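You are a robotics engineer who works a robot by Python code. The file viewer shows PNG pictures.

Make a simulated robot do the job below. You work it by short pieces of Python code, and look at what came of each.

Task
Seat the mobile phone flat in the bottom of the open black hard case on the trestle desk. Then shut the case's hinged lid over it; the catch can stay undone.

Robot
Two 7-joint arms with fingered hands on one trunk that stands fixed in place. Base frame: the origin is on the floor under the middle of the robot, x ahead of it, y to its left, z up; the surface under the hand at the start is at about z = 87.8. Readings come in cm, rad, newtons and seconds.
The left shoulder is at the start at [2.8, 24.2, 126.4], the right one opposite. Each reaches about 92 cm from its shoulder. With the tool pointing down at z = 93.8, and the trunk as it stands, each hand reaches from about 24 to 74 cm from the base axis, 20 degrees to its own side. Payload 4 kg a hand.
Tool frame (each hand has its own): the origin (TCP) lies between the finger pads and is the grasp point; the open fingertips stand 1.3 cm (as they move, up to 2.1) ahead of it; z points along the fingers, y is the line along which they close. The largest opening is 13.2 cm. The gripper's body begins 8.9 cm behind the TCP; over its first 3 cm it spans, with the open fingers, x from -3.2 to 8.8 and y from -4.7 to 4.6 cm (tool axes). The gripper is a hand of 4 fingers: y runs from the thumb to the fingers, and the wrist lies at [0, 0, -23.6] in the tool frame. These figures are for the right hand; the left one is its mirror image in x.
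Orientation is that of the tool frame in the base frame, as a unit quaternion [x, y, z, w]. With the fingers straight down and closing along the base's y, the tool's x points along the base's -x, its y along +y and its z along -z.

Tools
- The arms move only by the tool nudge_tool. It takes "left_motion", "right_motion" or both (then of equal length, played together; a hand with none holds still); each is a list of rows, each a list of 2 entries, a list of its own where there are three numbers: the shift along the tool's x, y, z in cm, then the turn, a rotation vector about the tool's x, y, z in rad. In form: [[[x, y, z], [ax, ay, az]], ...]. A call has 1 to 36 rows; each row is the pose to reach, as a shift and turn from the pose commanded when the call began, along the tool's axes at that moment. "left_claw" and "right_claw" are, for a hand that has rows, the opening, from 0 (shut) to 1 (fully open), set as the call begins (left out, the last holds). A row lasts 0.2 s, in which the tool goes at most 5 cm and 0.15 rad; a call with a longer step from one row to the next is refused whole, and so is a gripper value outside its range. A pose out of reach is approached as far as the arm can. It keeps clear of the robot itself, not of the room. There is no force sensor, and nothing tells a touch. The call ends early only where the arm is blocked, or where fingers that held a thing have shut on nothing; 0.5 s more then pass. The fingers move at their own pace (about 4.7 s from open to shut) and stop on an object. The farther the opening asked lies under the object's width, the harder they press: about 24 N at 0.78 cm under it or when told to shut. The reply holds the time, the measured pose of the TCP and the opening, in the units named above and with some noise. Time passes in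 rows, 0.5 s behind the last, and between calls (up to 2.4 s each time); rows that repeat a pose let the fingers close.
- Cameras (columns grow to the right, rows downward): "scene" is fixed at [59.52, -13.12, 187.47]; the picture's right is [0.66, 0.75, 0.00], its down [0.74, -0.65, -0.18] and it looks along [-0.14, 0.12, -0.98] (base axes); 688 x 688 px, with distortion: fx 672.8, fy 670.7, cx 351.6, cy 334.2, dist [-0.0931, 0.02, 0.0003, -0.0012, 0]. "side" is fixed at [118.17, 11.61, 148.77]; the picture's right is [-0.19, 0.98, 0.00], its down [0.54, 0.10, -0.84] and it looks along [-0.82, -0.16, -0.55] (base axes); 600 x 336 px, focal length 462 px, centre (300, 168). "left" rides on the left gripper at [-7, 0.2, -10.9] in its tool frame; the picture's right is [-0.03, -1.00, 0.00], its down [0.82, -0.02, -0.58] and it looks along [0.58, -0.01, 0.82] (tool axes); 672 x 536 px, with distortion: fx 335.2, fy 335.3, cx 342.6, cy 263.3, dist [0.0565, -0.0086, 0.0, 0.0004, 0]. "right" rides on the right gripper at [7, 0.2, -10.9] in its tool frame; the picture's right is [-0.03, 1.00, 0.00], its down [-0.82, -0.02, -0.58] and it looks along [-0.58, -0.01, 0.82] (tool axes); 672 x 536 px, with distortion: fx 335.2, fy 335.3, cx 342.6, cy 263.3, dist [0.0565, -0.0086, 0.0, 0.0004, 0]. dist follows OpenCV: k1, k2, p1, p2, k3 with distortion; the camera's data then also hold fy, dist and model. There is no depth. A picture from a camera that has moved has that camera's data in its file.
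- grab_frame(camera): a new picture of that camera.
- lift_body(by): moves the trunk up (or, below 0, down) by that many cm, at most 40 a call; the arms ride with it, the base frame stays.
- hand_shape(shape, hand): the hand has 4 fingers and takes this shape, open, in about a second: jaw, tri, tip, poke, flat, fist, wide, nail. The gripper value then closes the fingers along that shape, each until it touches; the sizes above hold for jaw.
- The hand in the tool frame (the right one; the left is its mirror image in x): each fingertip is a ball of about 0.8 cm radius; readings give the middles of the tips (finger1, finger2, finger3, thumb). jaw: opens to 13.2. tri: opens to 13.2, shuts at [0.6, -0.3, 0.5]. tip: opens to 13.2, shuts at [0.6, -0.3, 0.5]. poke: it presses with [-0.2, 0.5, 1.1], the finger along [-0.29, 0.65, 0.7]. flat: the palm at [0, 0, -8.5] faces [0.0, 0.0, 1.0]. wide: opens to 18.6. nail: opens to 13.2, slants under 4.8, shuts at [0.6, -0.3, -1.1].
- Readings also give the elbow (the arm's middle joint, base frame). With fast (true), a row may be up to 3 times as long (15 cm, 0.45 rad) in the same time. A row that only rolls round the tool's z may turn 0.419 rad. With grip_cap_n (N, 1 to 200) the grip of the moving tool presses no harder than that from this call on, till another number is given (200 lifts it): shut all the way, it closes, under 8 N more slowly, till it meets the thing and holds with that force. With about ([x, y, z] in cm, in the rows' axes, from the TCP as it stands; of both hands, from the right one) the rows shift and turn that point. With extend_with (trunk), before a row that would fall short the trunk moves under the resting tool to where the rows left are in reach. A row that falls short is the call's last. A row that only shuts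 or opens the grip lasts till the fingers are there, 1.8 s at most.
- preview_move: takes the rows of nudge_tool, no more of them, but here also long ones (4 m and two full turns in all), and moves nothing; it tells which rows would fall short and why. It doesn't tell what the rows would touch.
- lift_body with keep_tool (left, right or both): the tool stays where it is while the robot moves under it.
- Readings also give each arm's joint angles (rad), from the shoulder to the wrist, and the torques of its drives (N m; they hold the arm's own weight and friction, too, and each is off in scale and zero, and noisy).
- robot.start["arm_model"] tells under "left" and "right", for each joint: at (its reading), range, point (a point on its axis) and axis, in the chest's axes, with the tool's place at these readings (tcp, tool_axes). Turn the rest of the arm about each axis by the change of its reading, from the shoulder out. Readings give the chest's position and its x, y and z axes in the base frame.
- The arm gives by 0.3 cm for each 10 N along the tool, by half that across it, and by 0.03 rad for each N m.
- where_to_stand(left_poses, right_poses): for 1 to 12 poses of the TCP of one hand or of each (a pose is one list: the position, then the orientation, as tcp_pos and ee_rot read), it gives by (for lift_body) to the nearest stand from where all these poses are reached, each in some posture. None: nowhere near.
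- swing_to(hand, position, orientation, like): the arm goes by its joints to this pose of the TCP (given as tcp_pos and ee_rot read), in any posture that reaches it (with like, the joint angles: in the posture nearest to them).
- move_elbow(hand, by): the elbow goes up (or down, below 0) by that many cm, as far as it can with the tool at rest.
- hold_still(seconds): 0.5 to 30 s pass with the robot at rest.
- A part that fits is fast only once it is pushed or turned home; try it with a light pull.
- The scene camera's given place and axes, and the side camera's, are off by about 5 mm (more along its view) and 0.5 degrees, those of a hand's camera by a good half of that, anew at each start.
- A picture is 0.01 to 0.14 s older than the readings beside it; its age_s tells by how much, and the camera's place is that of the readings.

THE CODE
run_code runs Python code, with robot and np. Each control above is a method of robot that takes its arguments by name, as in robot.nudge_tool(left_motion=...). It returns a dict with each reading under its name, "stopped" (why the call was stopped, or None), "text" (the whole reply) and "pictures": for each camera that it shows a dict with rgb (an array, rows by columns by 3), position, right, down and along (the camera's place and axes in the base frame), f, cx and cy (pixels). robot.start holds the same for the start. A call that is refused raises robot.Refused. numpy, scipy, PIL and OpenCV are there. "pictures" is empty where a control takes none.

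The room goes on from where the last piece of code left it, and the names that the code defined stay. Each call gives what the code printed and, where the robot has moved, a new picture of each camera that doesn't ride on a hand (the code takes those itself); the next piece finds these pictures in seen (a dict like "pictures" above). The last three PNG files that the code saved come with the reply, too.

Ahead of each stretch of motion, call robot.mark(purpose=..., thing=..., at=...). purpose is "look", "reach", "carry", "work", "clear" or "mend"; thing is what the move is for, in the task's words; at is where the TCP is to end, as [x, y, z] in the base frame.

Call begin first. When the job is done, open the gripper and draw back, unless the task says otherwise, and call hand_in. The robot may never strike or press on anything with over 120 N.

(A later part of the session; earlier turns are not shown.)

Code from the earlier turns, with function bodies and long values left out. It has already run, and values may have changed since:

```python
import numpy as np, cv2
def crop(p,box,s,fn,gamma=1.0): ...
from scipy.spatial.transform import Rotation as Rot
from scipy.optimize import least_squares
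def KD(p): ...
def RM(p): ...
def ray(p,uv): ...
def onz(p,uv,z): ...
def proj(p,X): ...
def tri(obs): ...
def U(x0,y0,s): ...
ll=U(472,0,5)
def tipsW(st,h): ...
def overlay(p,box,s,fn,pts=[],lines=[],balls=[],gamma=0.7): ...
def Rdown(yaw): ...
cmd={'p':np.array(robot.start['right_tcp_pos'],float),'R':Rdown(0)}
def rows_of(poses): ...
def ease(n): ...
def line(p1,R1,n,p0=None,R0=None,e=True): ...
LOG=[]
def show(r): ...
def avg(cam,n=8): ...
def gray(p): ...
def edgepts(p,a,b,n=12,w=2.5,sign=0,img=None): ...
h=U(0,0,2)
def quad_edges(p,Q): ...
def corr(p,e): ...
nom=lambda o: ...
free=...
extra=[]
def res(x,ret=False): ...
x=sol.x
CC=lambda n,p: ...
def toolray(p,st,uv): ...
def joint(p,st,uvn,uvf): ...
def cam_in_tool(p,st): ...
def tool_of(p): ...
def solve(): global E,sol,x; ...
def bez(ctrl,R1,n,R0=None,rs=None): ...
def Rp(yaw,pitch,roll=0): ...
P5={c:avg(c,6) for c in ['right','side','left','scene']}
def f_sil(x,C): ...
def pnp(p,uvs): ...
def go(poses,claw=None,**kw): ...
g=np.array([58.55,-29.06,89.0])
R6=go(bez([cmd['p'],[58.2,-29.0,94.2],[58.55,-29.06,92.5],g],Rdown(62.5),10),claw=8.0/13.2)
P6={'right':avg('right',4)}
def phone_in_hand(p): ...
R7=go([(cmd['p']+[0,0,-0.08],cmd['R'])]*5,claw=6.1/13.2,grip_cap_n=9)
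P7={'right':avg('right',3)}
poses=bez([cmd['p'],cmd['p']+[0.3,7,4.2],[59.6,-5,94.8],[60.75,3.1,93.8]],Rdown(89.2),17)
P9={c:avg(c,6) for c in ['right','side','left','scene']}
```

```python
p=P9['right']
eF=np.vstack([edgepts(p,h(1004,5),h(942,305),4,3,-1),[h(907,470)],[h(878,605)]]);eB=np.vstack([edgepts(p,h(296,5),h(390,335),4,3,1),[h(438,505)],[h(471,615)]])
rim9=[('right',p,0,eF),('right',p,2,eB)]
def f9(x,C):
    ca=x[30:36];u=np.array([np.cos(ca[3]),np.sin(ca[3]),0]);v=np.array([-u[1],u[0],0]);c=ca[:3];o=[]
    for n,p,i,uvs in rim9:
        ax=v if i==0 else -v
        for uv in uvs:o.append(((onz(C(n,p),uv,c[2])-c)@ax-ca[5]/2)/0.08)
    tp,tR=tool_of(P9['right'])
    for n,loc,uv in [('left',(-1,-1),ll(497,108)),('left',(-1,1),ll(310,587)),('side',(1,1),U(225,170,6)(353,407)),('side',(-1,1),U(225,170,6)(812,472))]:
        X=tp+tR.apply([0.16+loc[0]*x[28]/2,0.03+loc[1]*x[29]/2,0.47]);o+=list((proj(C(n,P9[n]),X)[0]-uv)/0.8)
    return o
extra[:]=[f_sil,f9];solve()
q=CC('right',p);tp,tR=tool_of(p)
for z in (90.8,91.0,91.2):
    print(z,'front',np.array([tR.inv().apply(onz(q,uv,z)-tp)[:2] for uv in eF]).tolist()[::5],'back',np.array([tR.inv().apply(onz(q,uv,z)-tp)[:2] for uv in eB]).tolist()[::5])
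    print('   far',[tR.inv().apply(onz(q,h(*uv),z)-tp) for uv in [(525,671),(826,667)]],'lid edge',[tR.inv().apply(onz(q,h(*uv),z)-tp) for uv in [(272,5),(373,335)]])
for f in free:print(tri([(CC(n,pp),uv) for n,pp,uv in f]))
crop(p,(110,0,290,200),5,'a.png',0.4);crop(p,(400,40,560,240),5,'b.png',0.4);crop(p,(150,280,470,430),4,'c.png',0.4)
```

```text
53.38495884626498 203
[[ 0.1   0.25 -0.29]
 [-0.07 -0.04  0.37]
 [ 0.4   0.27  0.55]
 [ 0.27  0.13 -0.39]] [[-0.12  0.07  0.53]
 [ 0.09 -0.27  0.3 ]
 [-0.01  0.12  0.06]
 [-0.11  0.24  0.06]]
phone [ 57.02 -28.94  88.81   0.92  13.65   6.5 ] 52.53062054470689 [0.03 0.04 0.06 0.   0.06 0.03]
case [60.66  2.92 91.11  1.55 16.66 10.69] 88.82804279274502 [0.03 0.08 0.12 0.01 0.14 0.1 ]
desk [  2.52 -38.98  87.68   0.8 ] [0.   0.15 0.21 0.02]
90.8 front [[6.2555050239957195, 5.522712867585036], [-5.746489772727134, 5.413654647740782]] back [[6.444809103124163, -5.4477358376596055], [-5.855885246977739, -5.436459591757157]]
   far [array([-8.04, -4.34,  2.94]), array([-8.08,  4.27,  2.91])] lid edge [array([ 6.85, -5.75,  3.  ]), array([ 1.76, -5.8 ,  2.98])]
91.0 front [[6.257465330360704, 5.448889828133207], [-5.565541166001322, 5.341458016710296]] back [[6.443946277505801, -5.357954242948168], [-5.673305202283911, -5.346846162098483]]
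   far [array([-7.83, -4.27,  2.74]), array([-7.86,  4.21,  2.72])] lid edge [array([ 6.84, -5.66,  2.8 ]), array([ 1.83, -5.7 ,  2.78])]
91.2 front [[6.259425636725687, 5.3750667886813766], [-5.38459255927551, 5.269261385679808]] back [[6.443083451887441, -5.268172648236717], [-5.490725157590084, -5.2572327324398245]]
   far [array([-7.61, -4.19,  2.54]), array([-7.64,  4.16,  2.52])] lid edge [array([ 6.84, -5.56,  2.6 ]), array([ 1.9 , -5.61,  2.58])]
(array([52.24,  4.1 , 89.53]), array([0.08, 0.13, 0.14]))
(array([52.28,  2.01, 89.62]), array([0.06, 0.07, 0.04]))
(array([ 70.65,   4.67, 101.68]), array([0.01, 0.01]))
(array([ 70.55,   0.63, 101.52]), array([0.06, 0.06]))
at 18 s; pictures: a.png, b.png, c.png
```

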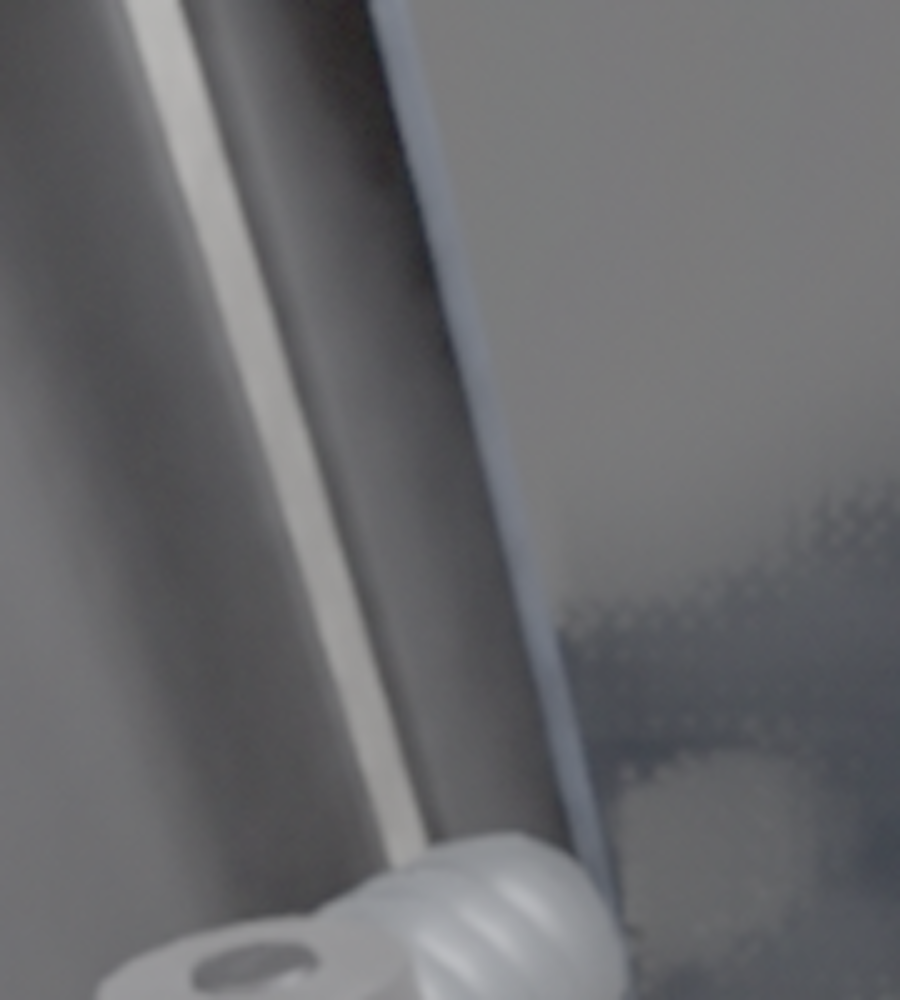

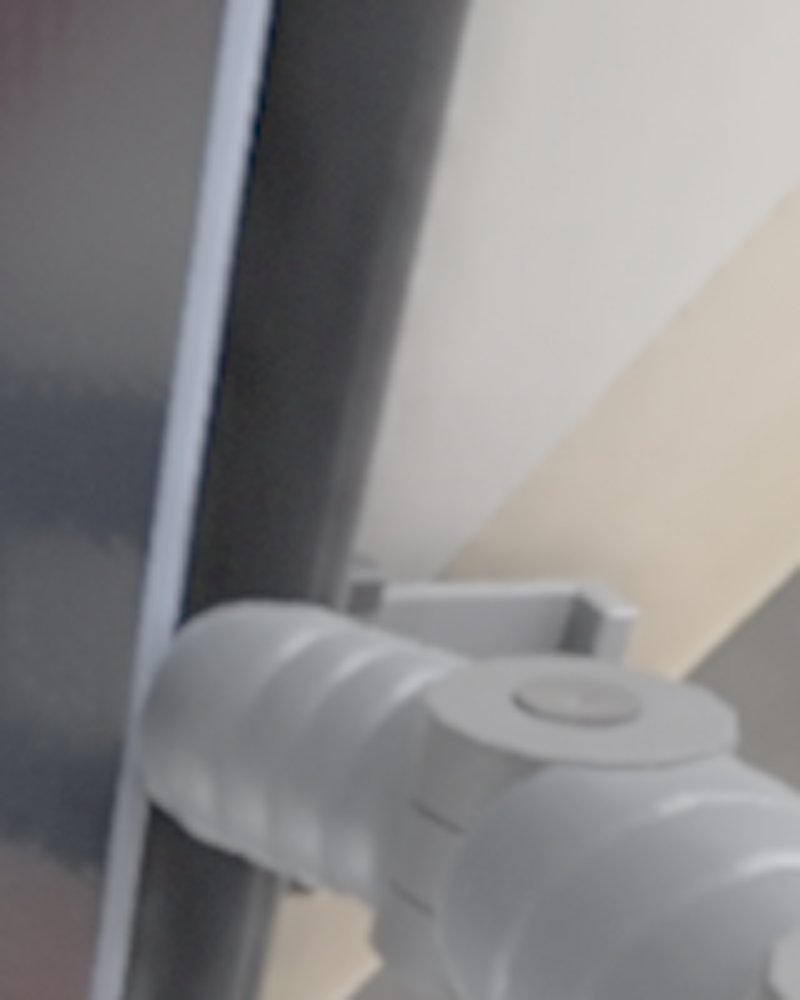

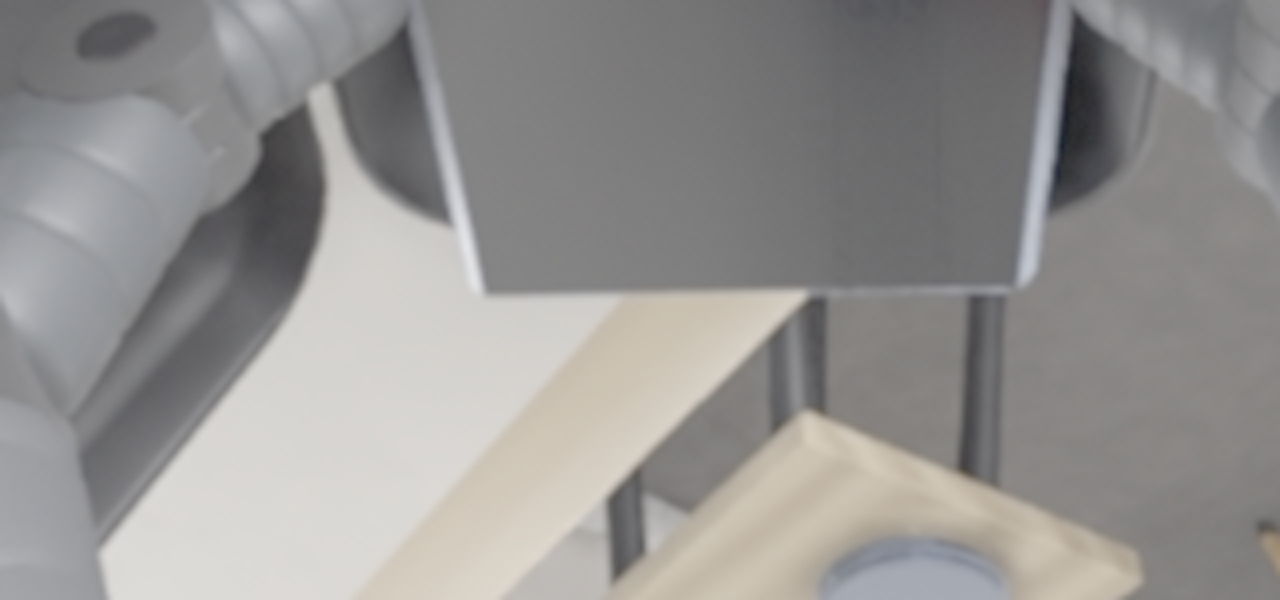

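```python
R10=go(line([60.76,3.02,91.65],Rdown(89.0),6))
P10={c:avg(c,3) for c in ['right','left']}
print(tool_of(P10['right'])[0],phone_in_hand(P10['right']))
crop(P10['right'],(0,0,672,536),2,'b.png',0.55);crop(P10['left'],(472,0,672,190),5,'c.png',0.6)
```

```text
t 19.9 stopped None tcp [60.7   3.07 91.62] err [-0.06  0.05 -0.03] roterr(deg) [-0.   -0.16  0.19] open 6.59
 tips [[1.85, 4.19, 0.53], [-1.84, 4.17, 0.53], [-1.76, -4.05, 0.5], [1.76, -4.11, 0.52]] 
 q [ 1.37 -0.04 -1.49  0.82 -1.8   1.48  0.88] tau [28.57 -1.8  10.12  2.14 -0.06 -0.07 -0.15] elbow [ 37.01 -19.84 119.14]
[60.73  2.96 91.69] ([0.209, 0.044, 0.474], array([-0.22, -0.02,  0.21]), np.float64(0.13993045009159077))
at 20 s; pictures: scene, side, b.png, c.png
```

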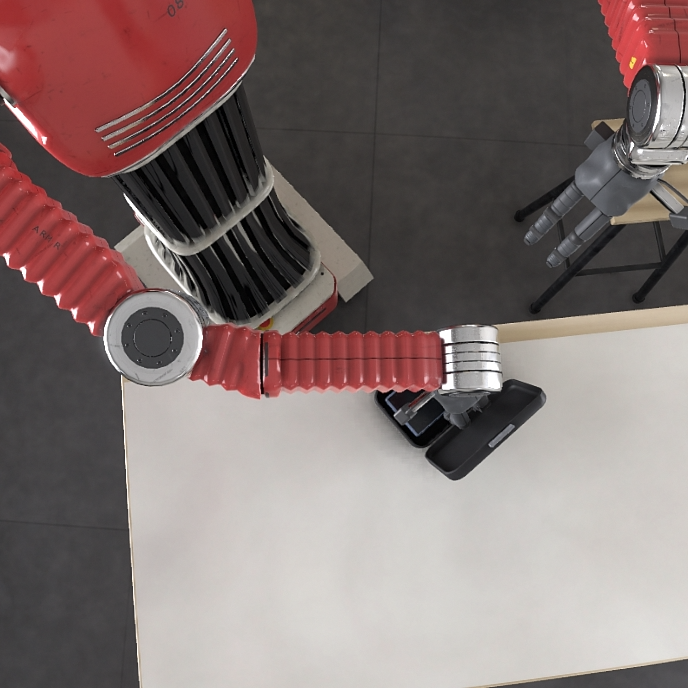

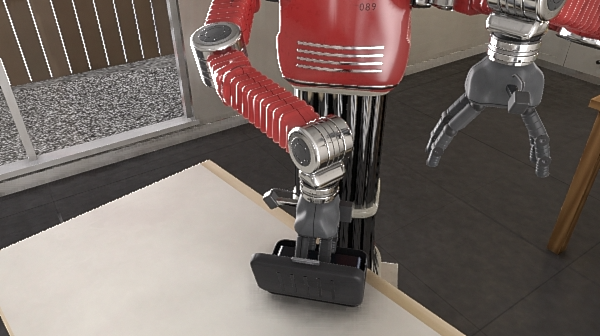

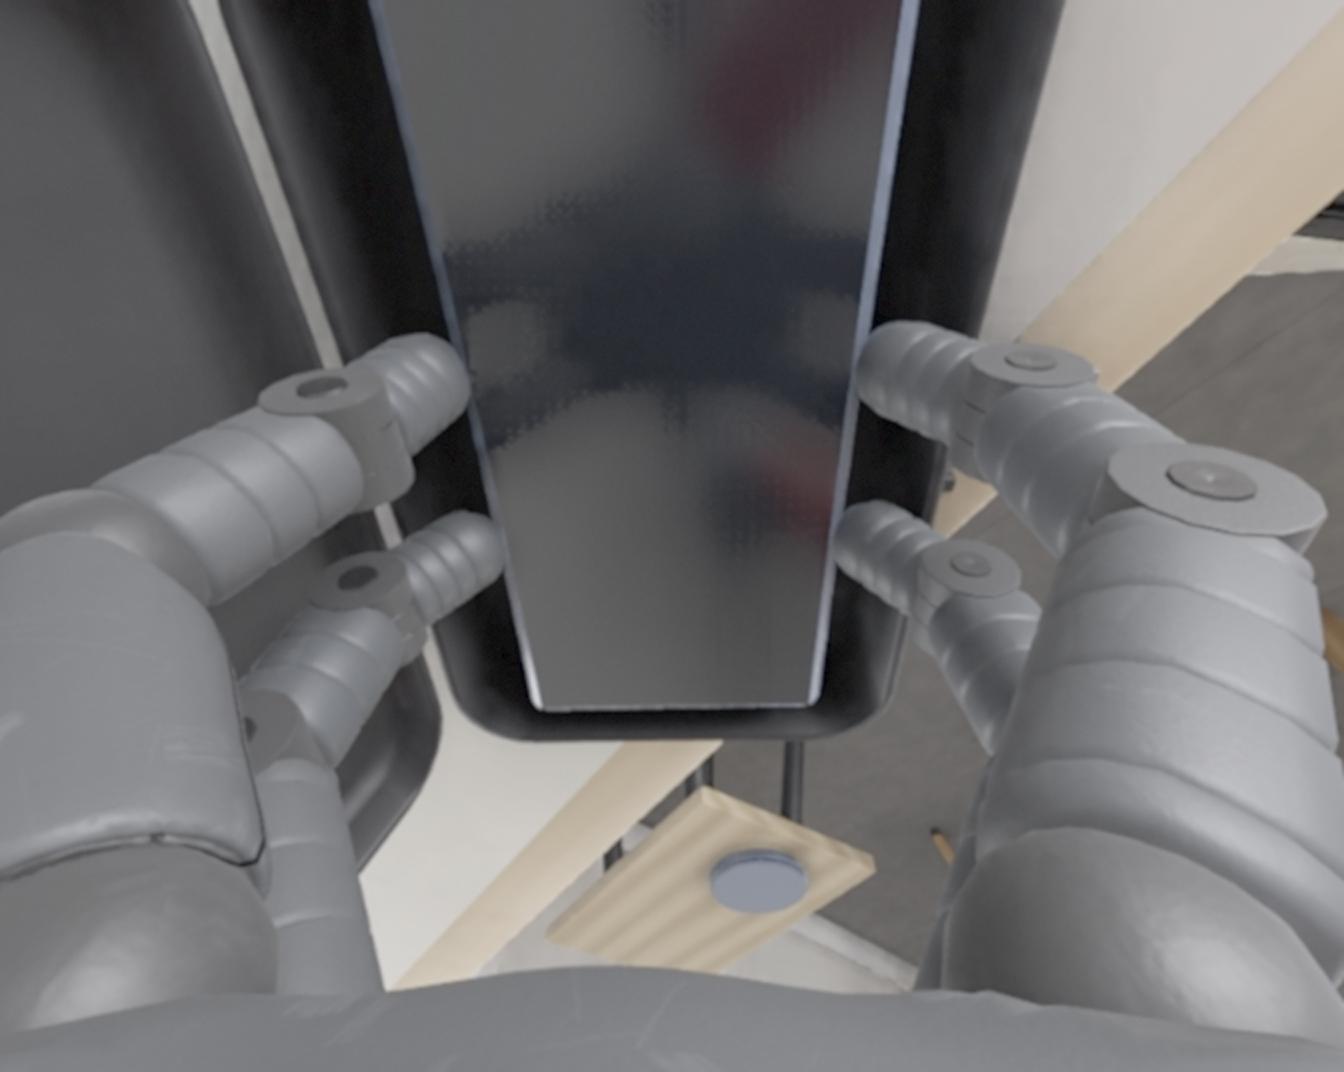

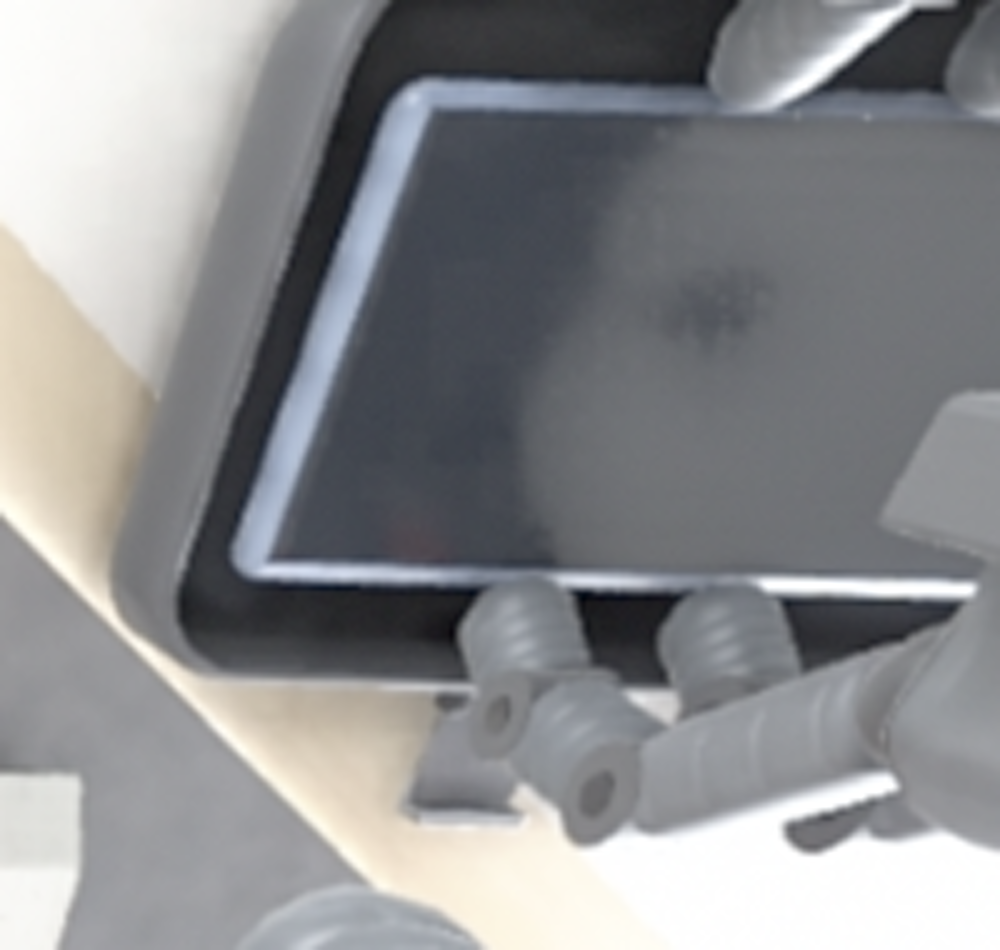

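```python
robot.mark(purpose='clear',thing='mobile phone',at=[60.7,3.0,91.6])
R11=go([(cmd['p'],cmd['R'])],claw=7.1/13.2)
P11={c:avg(c,3) for c in ['right','left']}
crop(P11['right'],(0,0,672,536),2,'b.png',0.55);crop(P11['left'],(472,0,672,190),5,'c.png',0.6)
```

```text
t 20.8 stopped None tcp [60.7   3.07 91.67] err [-0.06  0.05  0.02] roterr(deg) [-0.   -0.16  0.19] open 7.03
 tips [[1.85, 4.44, 0.46], [-1.73, 4.39, 0.51], [-1.73, -4.32, 0.6], [1.83, -4.36, 0.53]] 
 q [ 1.37 -0.04 -1.49  0.82 -1.8   1.48  0.88] tau [26.24 -0.61  8.85  1.49  0.16  0.06 -0.27] elbow [ 37.   -19.77 119.12]
at 21 s; pictures: scene, side, b.png, c.png
```

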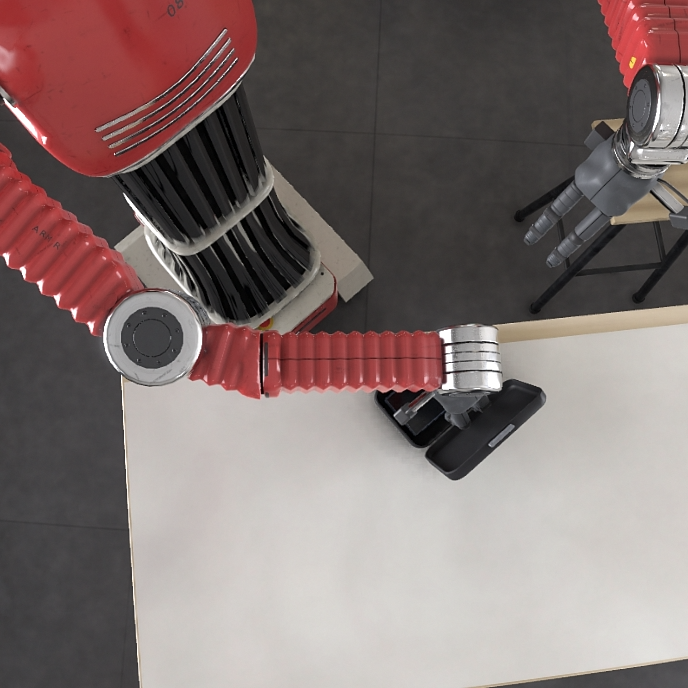

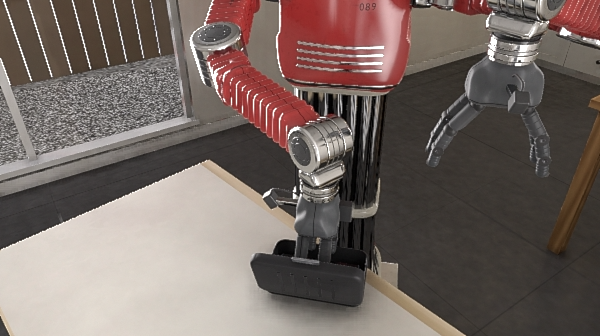

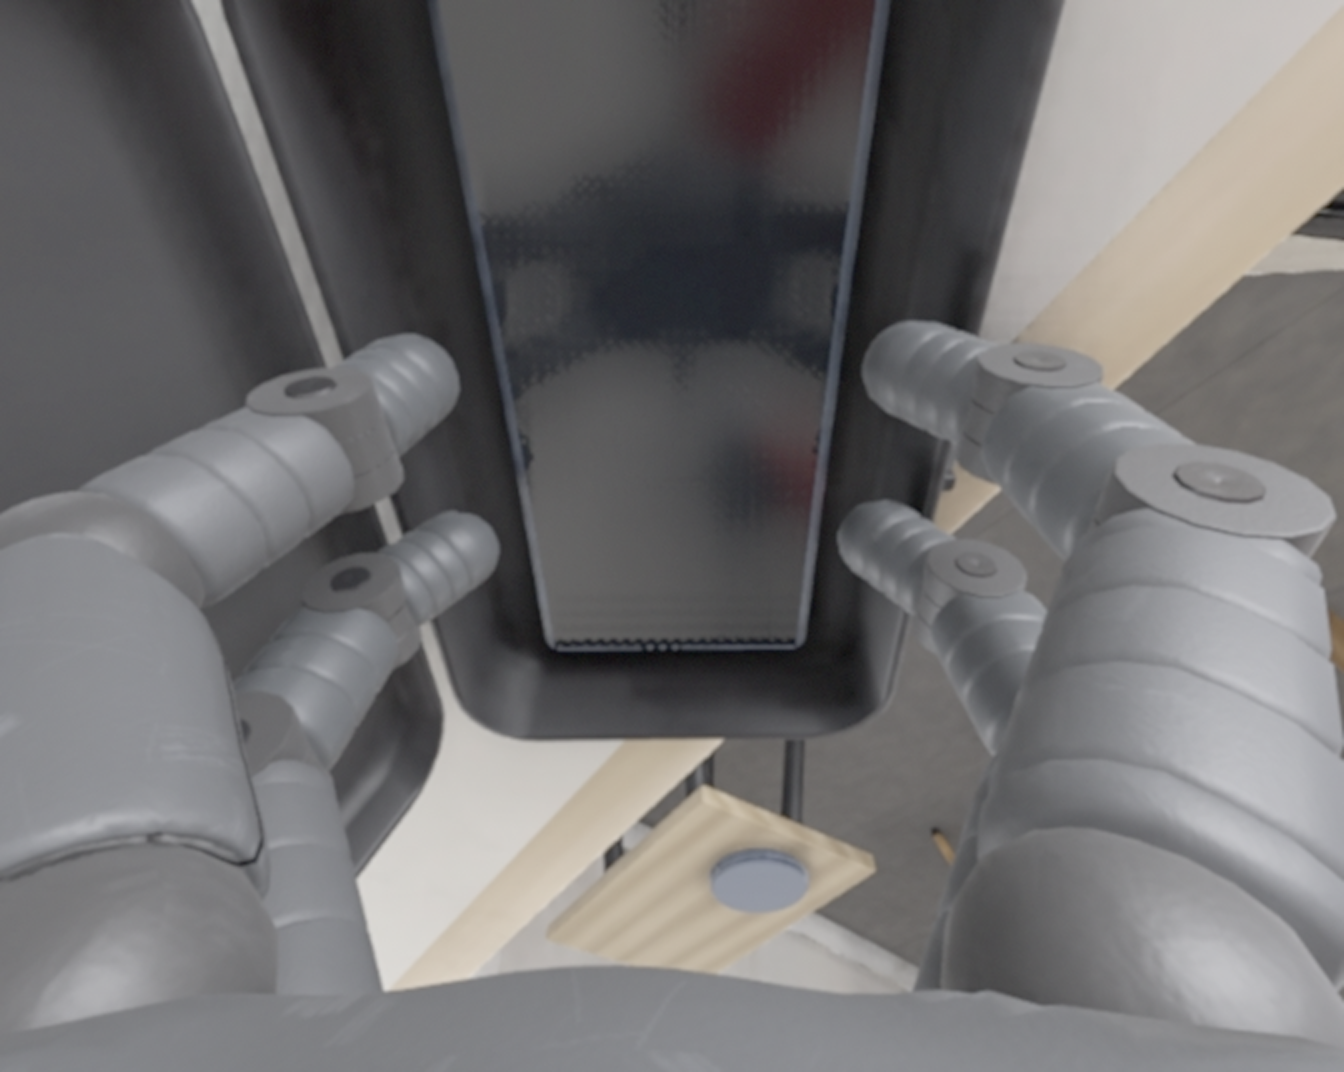

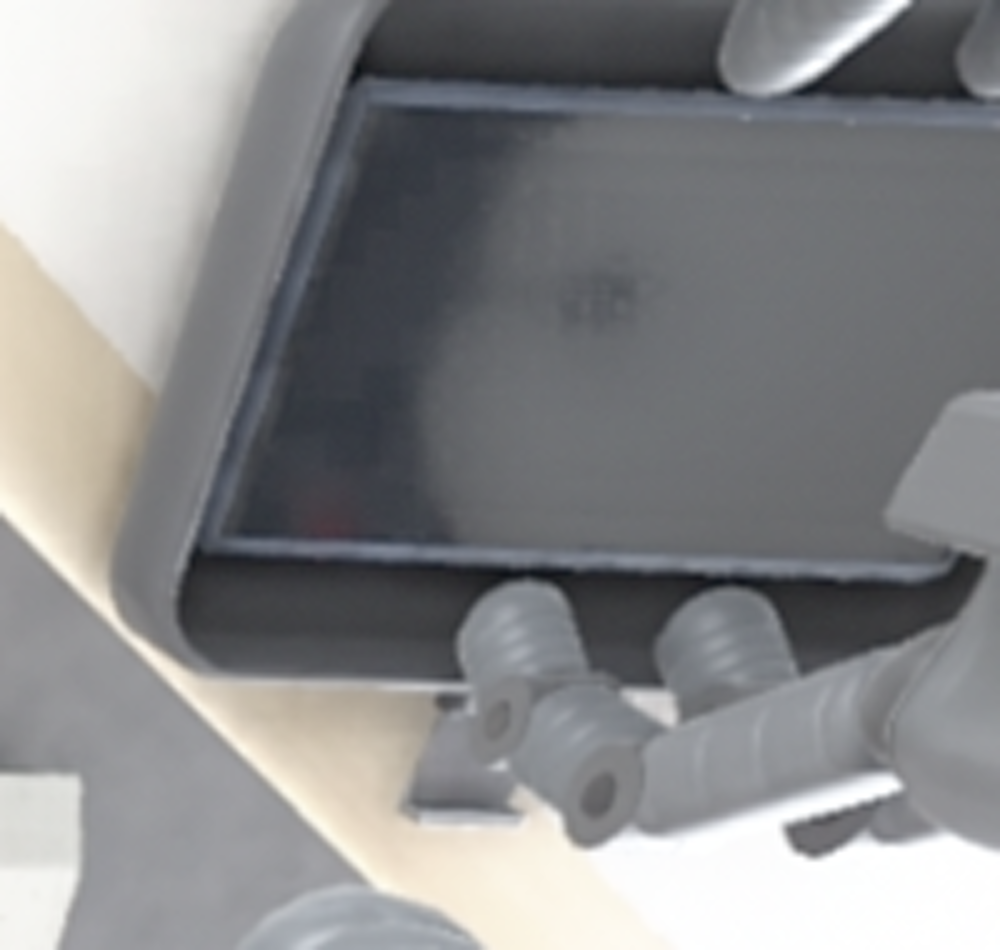

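```python
p=P11['right'];q=CC('right',p);Lh,Wh=x[28]/2,x[29]/2
obs=[(h(876,5),1,Wh),(h(846,230),1,Wh),(h(798,630),1,Wh),(h(441,5),1,-Wh),(h(480,225),1,-Wh),(h(552,630),1,-Wh),(h(570,647),0,Lh),(h(785,645),0,Lh)]
def f(a):
    R=Rot.from_euler('ZYX',a[3:],degrees=True);o=[]
    for uv,k,val in obs:
        oo,d=ray(q,uv);oo=R.inv().apply(oo-a[:3]);d=R.inv().apply(d);o.append((oo-d*oo[2]/d[2])[k]-val)
    return o
s=least_squares(f,[60.7,3,89,89,0,0]);print('phone top centre, yaw, pitch, roll',s.x,s.fun)
cu=np.array([np.cos(x[33]),np.sin(x[33]),0]);cb=np.array([cu[1],-cu[0],0]);cc=x[30:33].copy();Z=np.array([0,0,1.])
Hg=cc+cb*5.5+Z*0.05
def lidpt(a,r,d,y):
    a=np.radians(a);er=-cb*np.cos(a)+Z*np.sin(a);en=cb*np.sin(a)+Z*np.cos(a)
    return Hg+er*r+en*d+cu*y
def rrect(hx,hy,r):
    o=[]
    for (sx,sy),a0 in zip([(1,1),(-1,1),(-1,-1),(1,-1)],[0,90,180,270]):
        for a in np.radians(np.linspace(a0,a0+90,6)):o.append((sx*(hx-r)+r*np.cos(a),sy*(hy-r)+r*np.sin(a)))
    return o+o[:1]
def lidlines(a,dep=2.3):
    return [np.array([lidpt(a,5.5+i,d,j) for i,j in rrect(5.38-k,8.4-k,1.6-k)]) for d,k in ((0,0),(dep,0.25))]
base=[np.array([cc+cb*i+cu*j+Z*d for i,j in rrect(5.38,8.4,1.6)]) for d in (0,)]
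overlay(CC('scene',P5['scene']),(360,310,560,500),5,'a.png',lines=lidlines(111)+base,gamma=.55)
overlay(CC('side',P5['side']),(235,220,385,320),7,'b.png',lines=lidlines(111)+base,gamma=.55)
overlay(CC('right',P9['right']),(0,200,500,480),2,'c.png',lines=[l[:12] for l in lidlines(111)+base],gamma=.55);
```

```text
phone top centre, yaw, pitch, roll [60.63  2.83 89.23 88.3  -0.01 -0.26] [ 0.01 -0.01  0.    0.01 -0.01  0.   -0.    0.  ]
at 21 s; pictures: a.png, b.png, c.png
```

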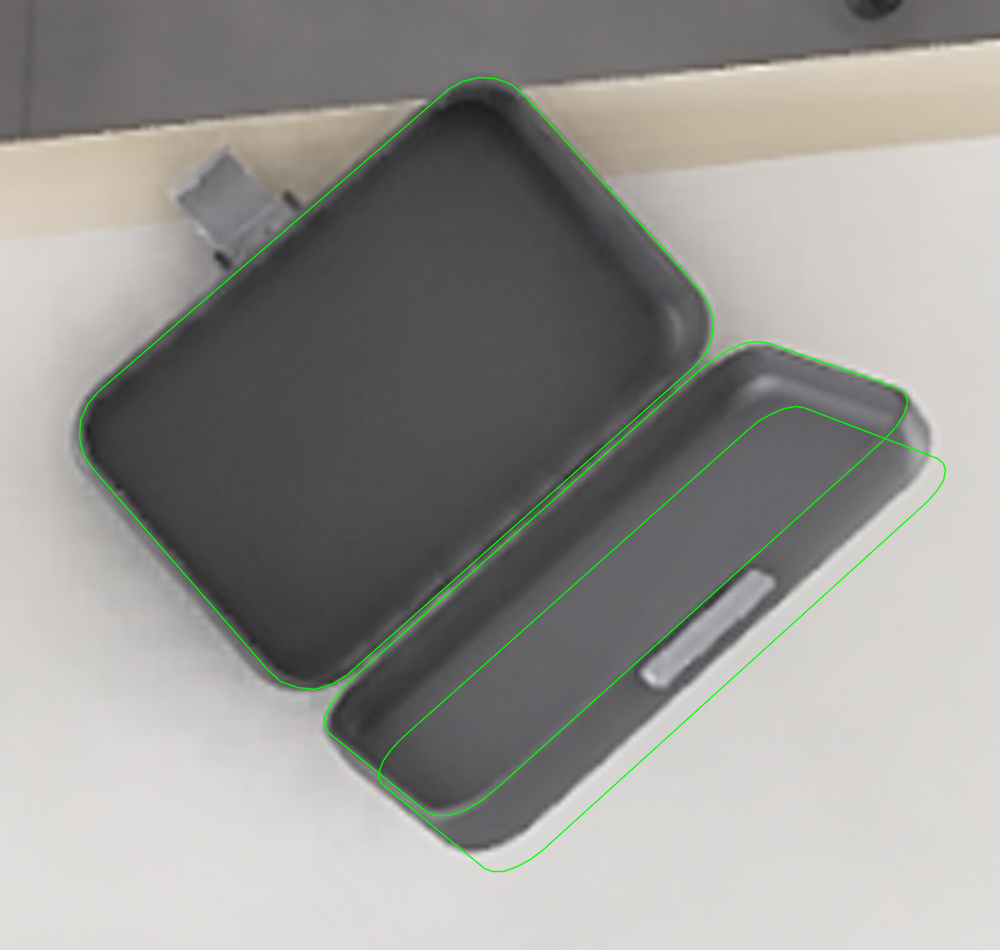

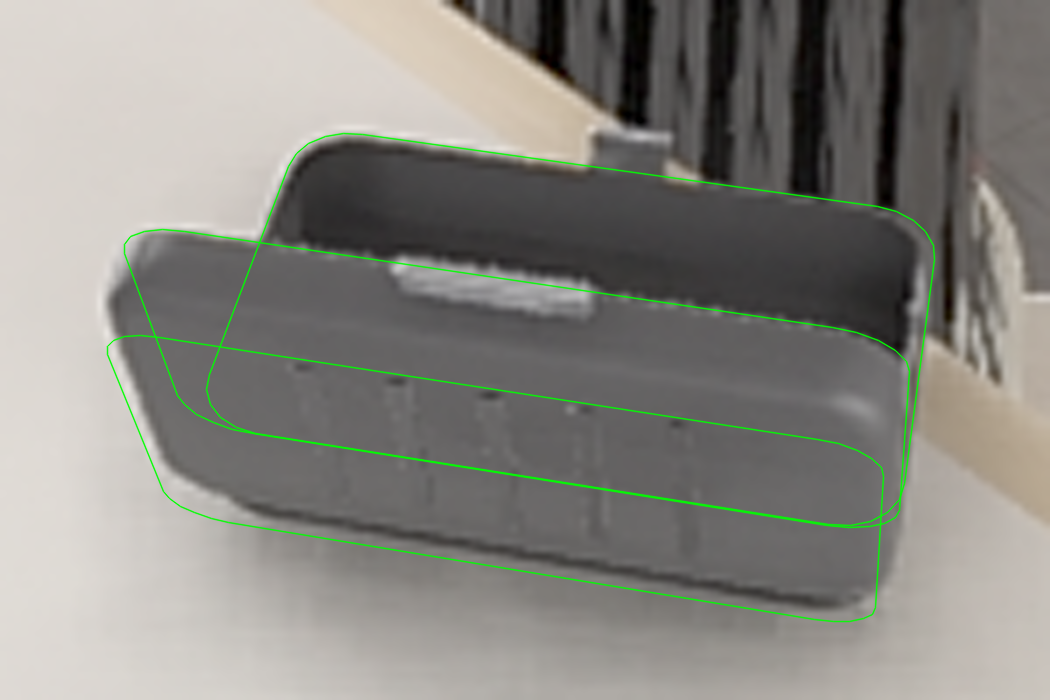

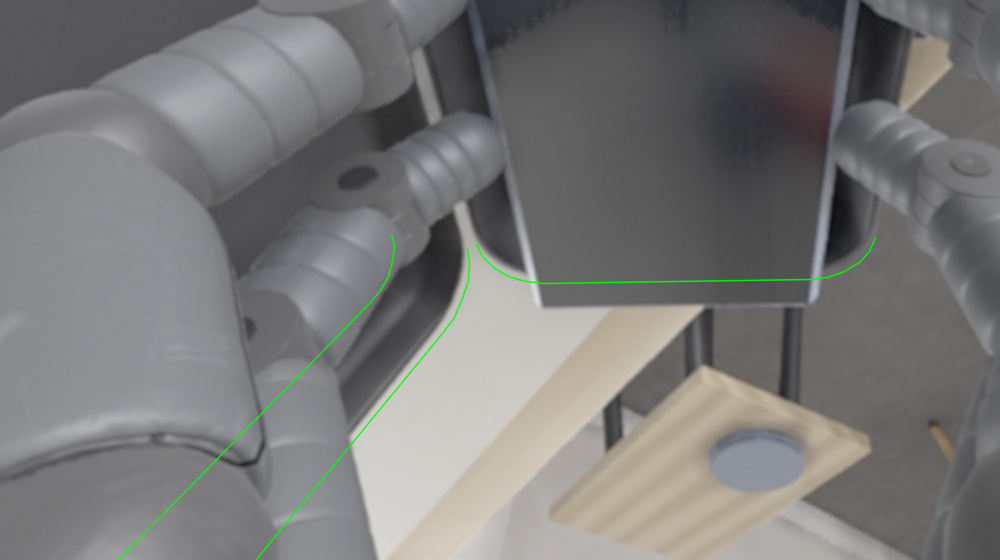

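```python
YAW=np.degrees(x[33]);DEP=1.7
def Rt(tau): return Rot.from_rotvec(-cu*np.radians(tau))*Rdown(YAW)
print(Rt(20).apply([0,0,1]))
def by_thumb(a,r,d,tau,o,y=0): 
    R=Rt(tau);return lidpt(a,r,d,y)-R.apply([0,-(o/2+.8),.5]),R
def by_finger(a,r,d,tau,o,y=0): 
    R=Rt(tau);return lidpt(a,r,d,y)-R.apply([0,(o/2+.8),.5]),R
def fing(o,sg):
    dy=np.interp(o,[0,4,6.6,9,13.2],[2.4,4.1,5.15,6,7.2]);dz=np.interp(o,[0,4,6.6,9],[-.95,-1.2,-1.45,-1.55]);py=np.interp(o,[0,4,6.6,9],[4.3,5.1,5.5,5.7])
    J=np.array([[0,o/2+.8,.5],[0,dy,dz],[0,py,dz-3.5],[0,3,-9]])*[1,sg,1]
    return np.vstack([np.linspace(J[i],J[i+1],10) for i in range(3)])
def lidsec(a):
    pl=[(0.1,0),(0.1,DEP),(10.9,DEP),(10.9,.6),(11.45,.6),(11.45,0),(10.6,0)]
    return np.vstack([np.linspace(lidpt(a,*pl[i],0),lidpt(a,*pl[i+1],0),40) for i in range(len(pl)-1)])
def clear(pose,o,a):
    Ls=lidsec(a);out=[]
    for sg in (-1,1):
        D=(pose[0]+pose[1].apply(fing(o,sg)))[:,None]-Ls[None];D=D-(D@cu)[...,None]*cu
        out.append(round(float(np.linalg.norm(D,axis=2).min()-.85),2))
    return out
from scipy.interpolate import CubicSpline
def spl(P,taus,n):
    P=np.array(P);t=np.r_[0,np.cumsum(np.linalg.norm(np.diff(P,axis=0),axis=1)**0.7)];t/=t[-1]
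    c=CubicSpline(t,np.c_[P,taus],bc_type='natural');return [(c(s)[:3],Rt(c(s)[3])) for s in ease(n)]
O=4.0;T0=14
endp=by_thumb(111,9.5,DEP+.8+.6,T0,O)
W=[cmd['p'],cmd['p']+[0.3,0,4],np.array([63.4,2.9,101.5]),np.array([67.6,2.8,104.2]),np.array([70.6,2.75,102.2]),endp[0]]
app=spl(W,[0,1,6,11,13.5,T0],16)
for ps in app:print(ps[0],clear(ps,O,111))
tauf=lambda a:np.interp(a,[0,12,60,111],[56,54,31,T0])
O2=3.0
arc=[by_thumb(a,9.5,DEP+.8,tauf(a),O2) for a in np.linspace(108,12,13)]
for a,ps in zip(np.linspace(108,12,13),arc):print(a,ps[0],clear(ps,O2,a))
print(robot.preview_move(right_motion=rows_of(app+arc))['text'])
```

```text
[ 0.34 -0.01 -0.94]
[60.77  3.02 91.89] [1.32, 7.38]
[60.78  3.02 92.55] [1.71, 7.4]
[60.83  3.03 93.6 ] [2.32, 7.51]
[60.96  3.02 95.  ] [3.23, 7.79]
[61.28  3.01 96.73] [2.89, 8.27]
[61.91  2.97 98.72] [2.87, 8.96]
[ 62.93   2.92 100.79] [2.47, 8.97]
[ 64.4    2.87 102.68] [2.12, 7.45]
[ 66.24   2.83 103.95] [1.54, 5.83]
[ 68.23   2.79 104.11] [1.62, 3.95]
[ 69.92   2.76 103.21] [1.74, 2.0]
[ 70.67   2.75 101.9 ] [1.45, 1.06]
[ 70.53   2.74 100.65] [0.88, 1.71]
[70.1   2.74 99.63] [0.68, 2.21]
[69.74  2.73 98.96] [0.59, 2.3]
[69.61  2.73 98.72] [0.55, 2.34]
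108.0 [69.12  2.74 99.31] [-0.05, 2.21]
100.0 [67.92  2.77 99.86] [-0.05, 2.42]
92.0 [ 66.65   2.79 100.23] [-0.05, 2.5]
84.0 [ 65.33   2.82 100.43] [-0.05, 2.25]
76.0 [ 63.99   2.85 100.44] [-0.05, 2.0]
68.0 [ 62.65   2.87 100.25] [-0.05, 1.77]
60.0 [61.34  2.9  99.88] [-0.05, 1.56]
52.0 [60.1   2.93 99.28] [-0.05, 1.41]
44.0 [58.95  2.95 98.51] [-0.05, 1.28]
36.0 [57.91  2.97 97.58] [-0.05, 1.17]
28.0 [56.99  2.99 96.51] [-0.05, 1.08]
20.0 [56.23  3.01 95.31] [-0.05, 0.98]
12.0 [55.63  3.02 94.01] [-0.05, 0.85]
every row is in reach
right fingertips at the last pose, as now bent (base frame): [[53.3, 1.3, 90.1], [53.4, 4.9, 90.1], [58.5, 4.8, 97.2], [58.4, 1.2, 97.2]]
at 21 s; pictures: scene, side
```

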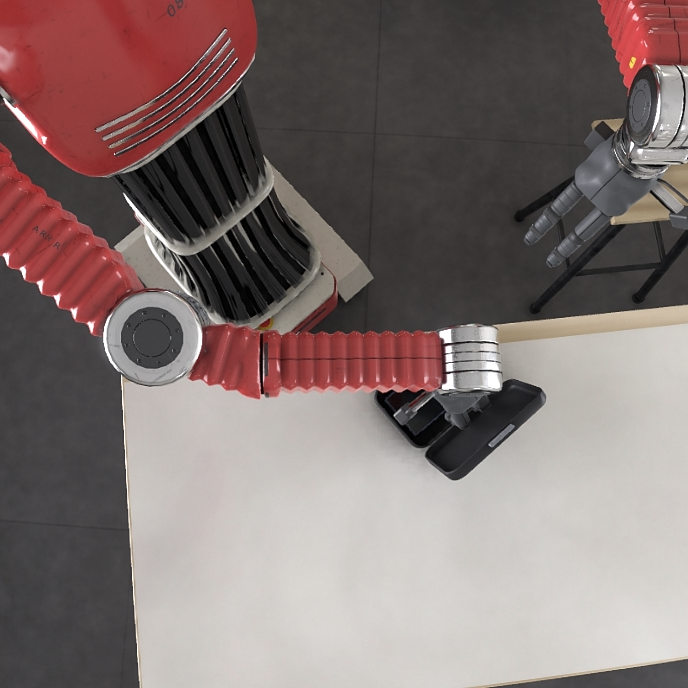

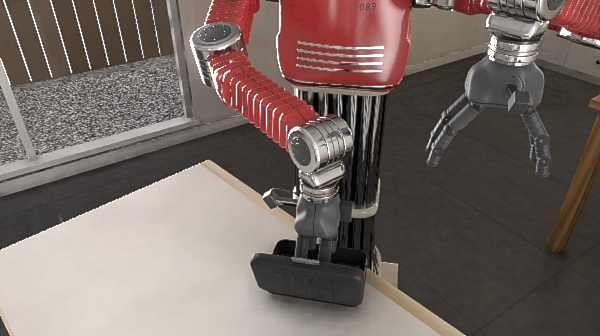

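```python
robot.mark(purpose='reach',thing="case's hinged lid",at=[float(v) for v in endp[0]])
R12=go(app,claw=O/13.2)
P12={c:avg(c,3) for c in ['right','left','side']}
overlay(CC('right',P12['right']),(0,0,672,536),2,'b.png',lines=[l[:12] for l in lidlines(111,DEP)+base],gamma=.55);crop(P12['side'],(215,170,385,320),6,'a.png',0.6)
```

```text
t 24.5 stopped None tcp [69.52  2.72 98.57] err [-0.09 -0.01 -0.15] roterr(deg) [-0.06  0.03  0.35] open 3.87
 tips [[1.72, 2.83, 0.5], [-1.76, 2.79, 0.46], [-1.79, -2.8, 0.58], [1.82, -2.8, 0.58]] 
 q [ 1.5  -0.14 -1.5   0.59 -1.87  1.35  0.76] tau [28.42 -0.54  7.74  1.2  -0.08 -0.05 -0.24] elbow [ 37.04 -16.34 123.56]
at 24 s; pictures: scene, side, b.png, a.png
```

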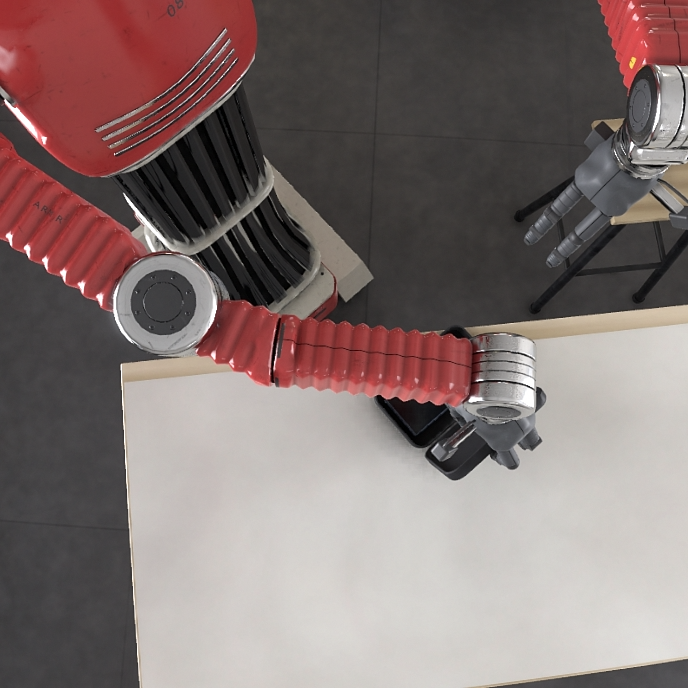

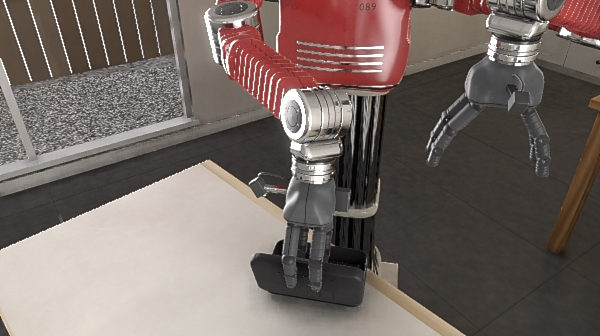

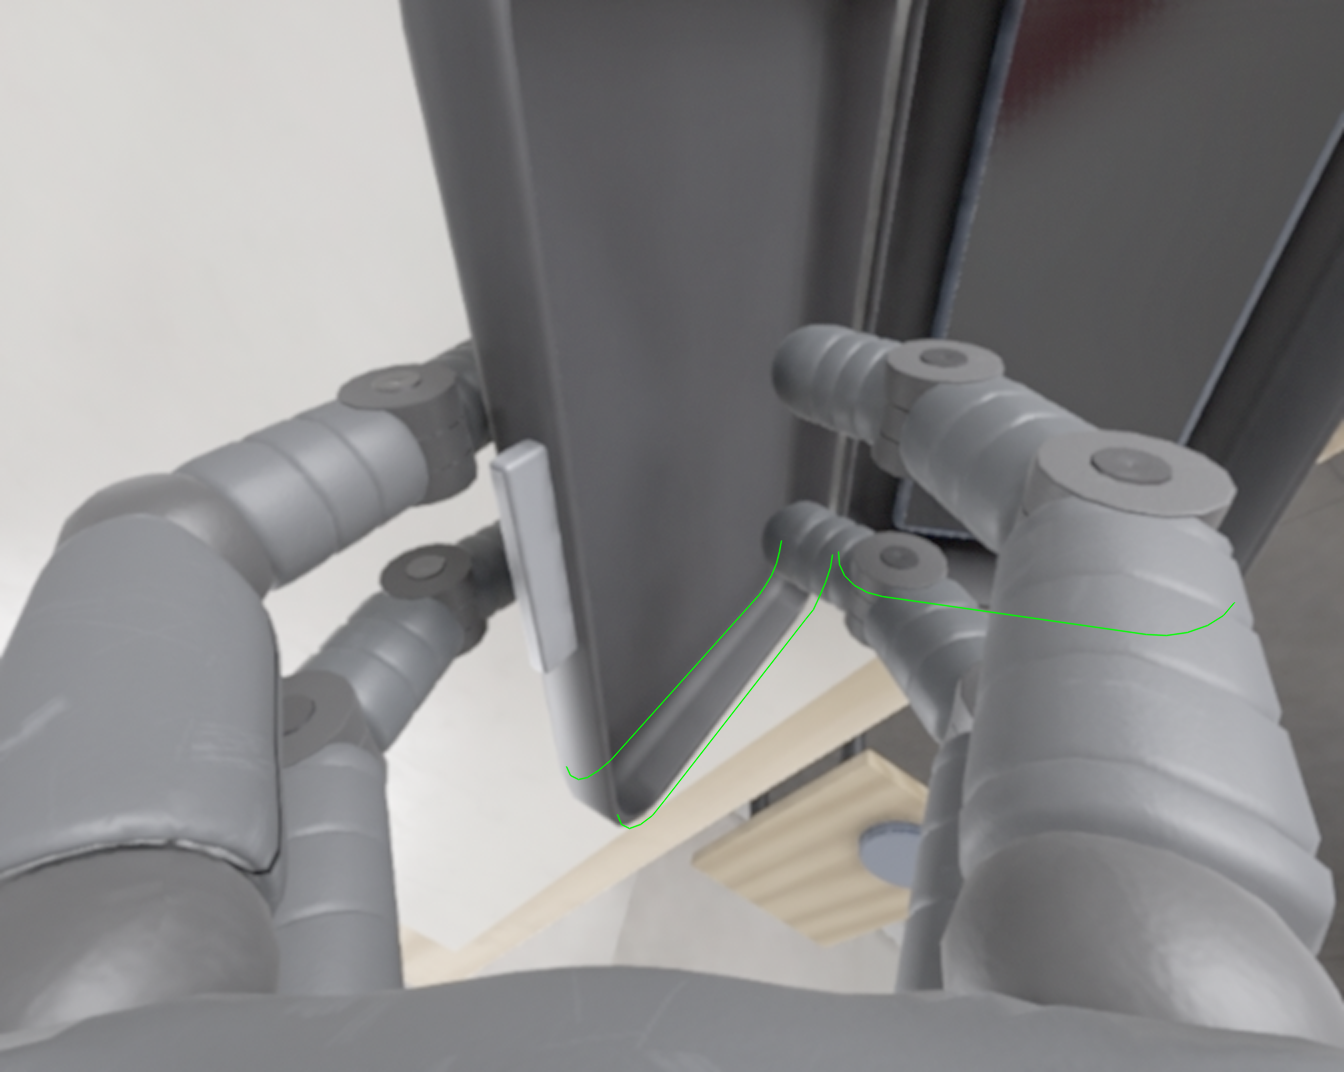

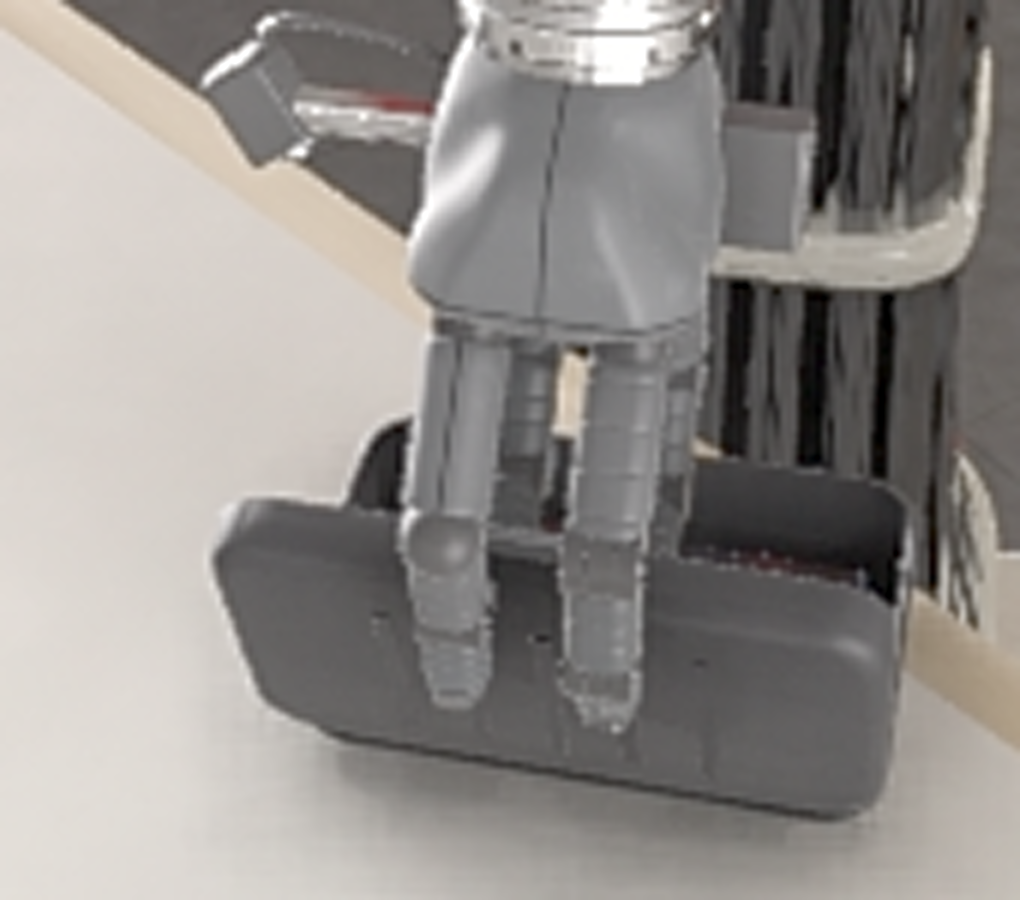

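```python
O2=2.4
rf=lambda a:np.interp(a,[0,50,111],[9.3,9.2,9.5])
robot.mark(purpose='work',thing="case's hinged lid",at=[55.5,3.0,93.0])
poses=[]
for s in ease(6):
    a=111-13*s;o=O+(O2-O)*s
    poses.append(by_thumb(a,rf(a),DEP+.8+.6*(1-s),tauf(a),o))
R13=go(poses,claw=O2/13.2)
P13={c:avg(c,3) for c in ['right','left','side']}
overlay(CC('right',P13['right']),(0,0,672,536),2,'b.png',lines=[l[:12] for l in lidlines(98,DEP)+base],gamma=.55)
overlay(CC('side',P13['side']),(215,170,385,320),6,'a.png',lines=lidlines(98,DEP)[:1]+base,gamma=.55)
overlay(CC('left',P13['left']),(472,0,672,190),4,'c.png',lines=base,gamma=.55);
```

```text
t 26.1 stopped None tcp [67.82  2.72 99.94] err [-0.07 -0.05 -0.06] roterr(deg) [-0.03 -0.06  0.35] open 2.35
 tips [[1.8, 2.02, 0.73], [-1.87, 2.03, 0.46], [-1.81, -2.2, 0.65], [1.83, -1.96, 0.53]] 
 q [ 1.51  0.   -1.53  0.92 -1.94  1.36  0.96] tau [27.69 -0.92 11.25  0.23 -0.18 -0.14 -0.19] elbow [ 38.17 -21.29 123.69]
at 26 s; pictures: scene, side, b.png, a.png, c.png
```

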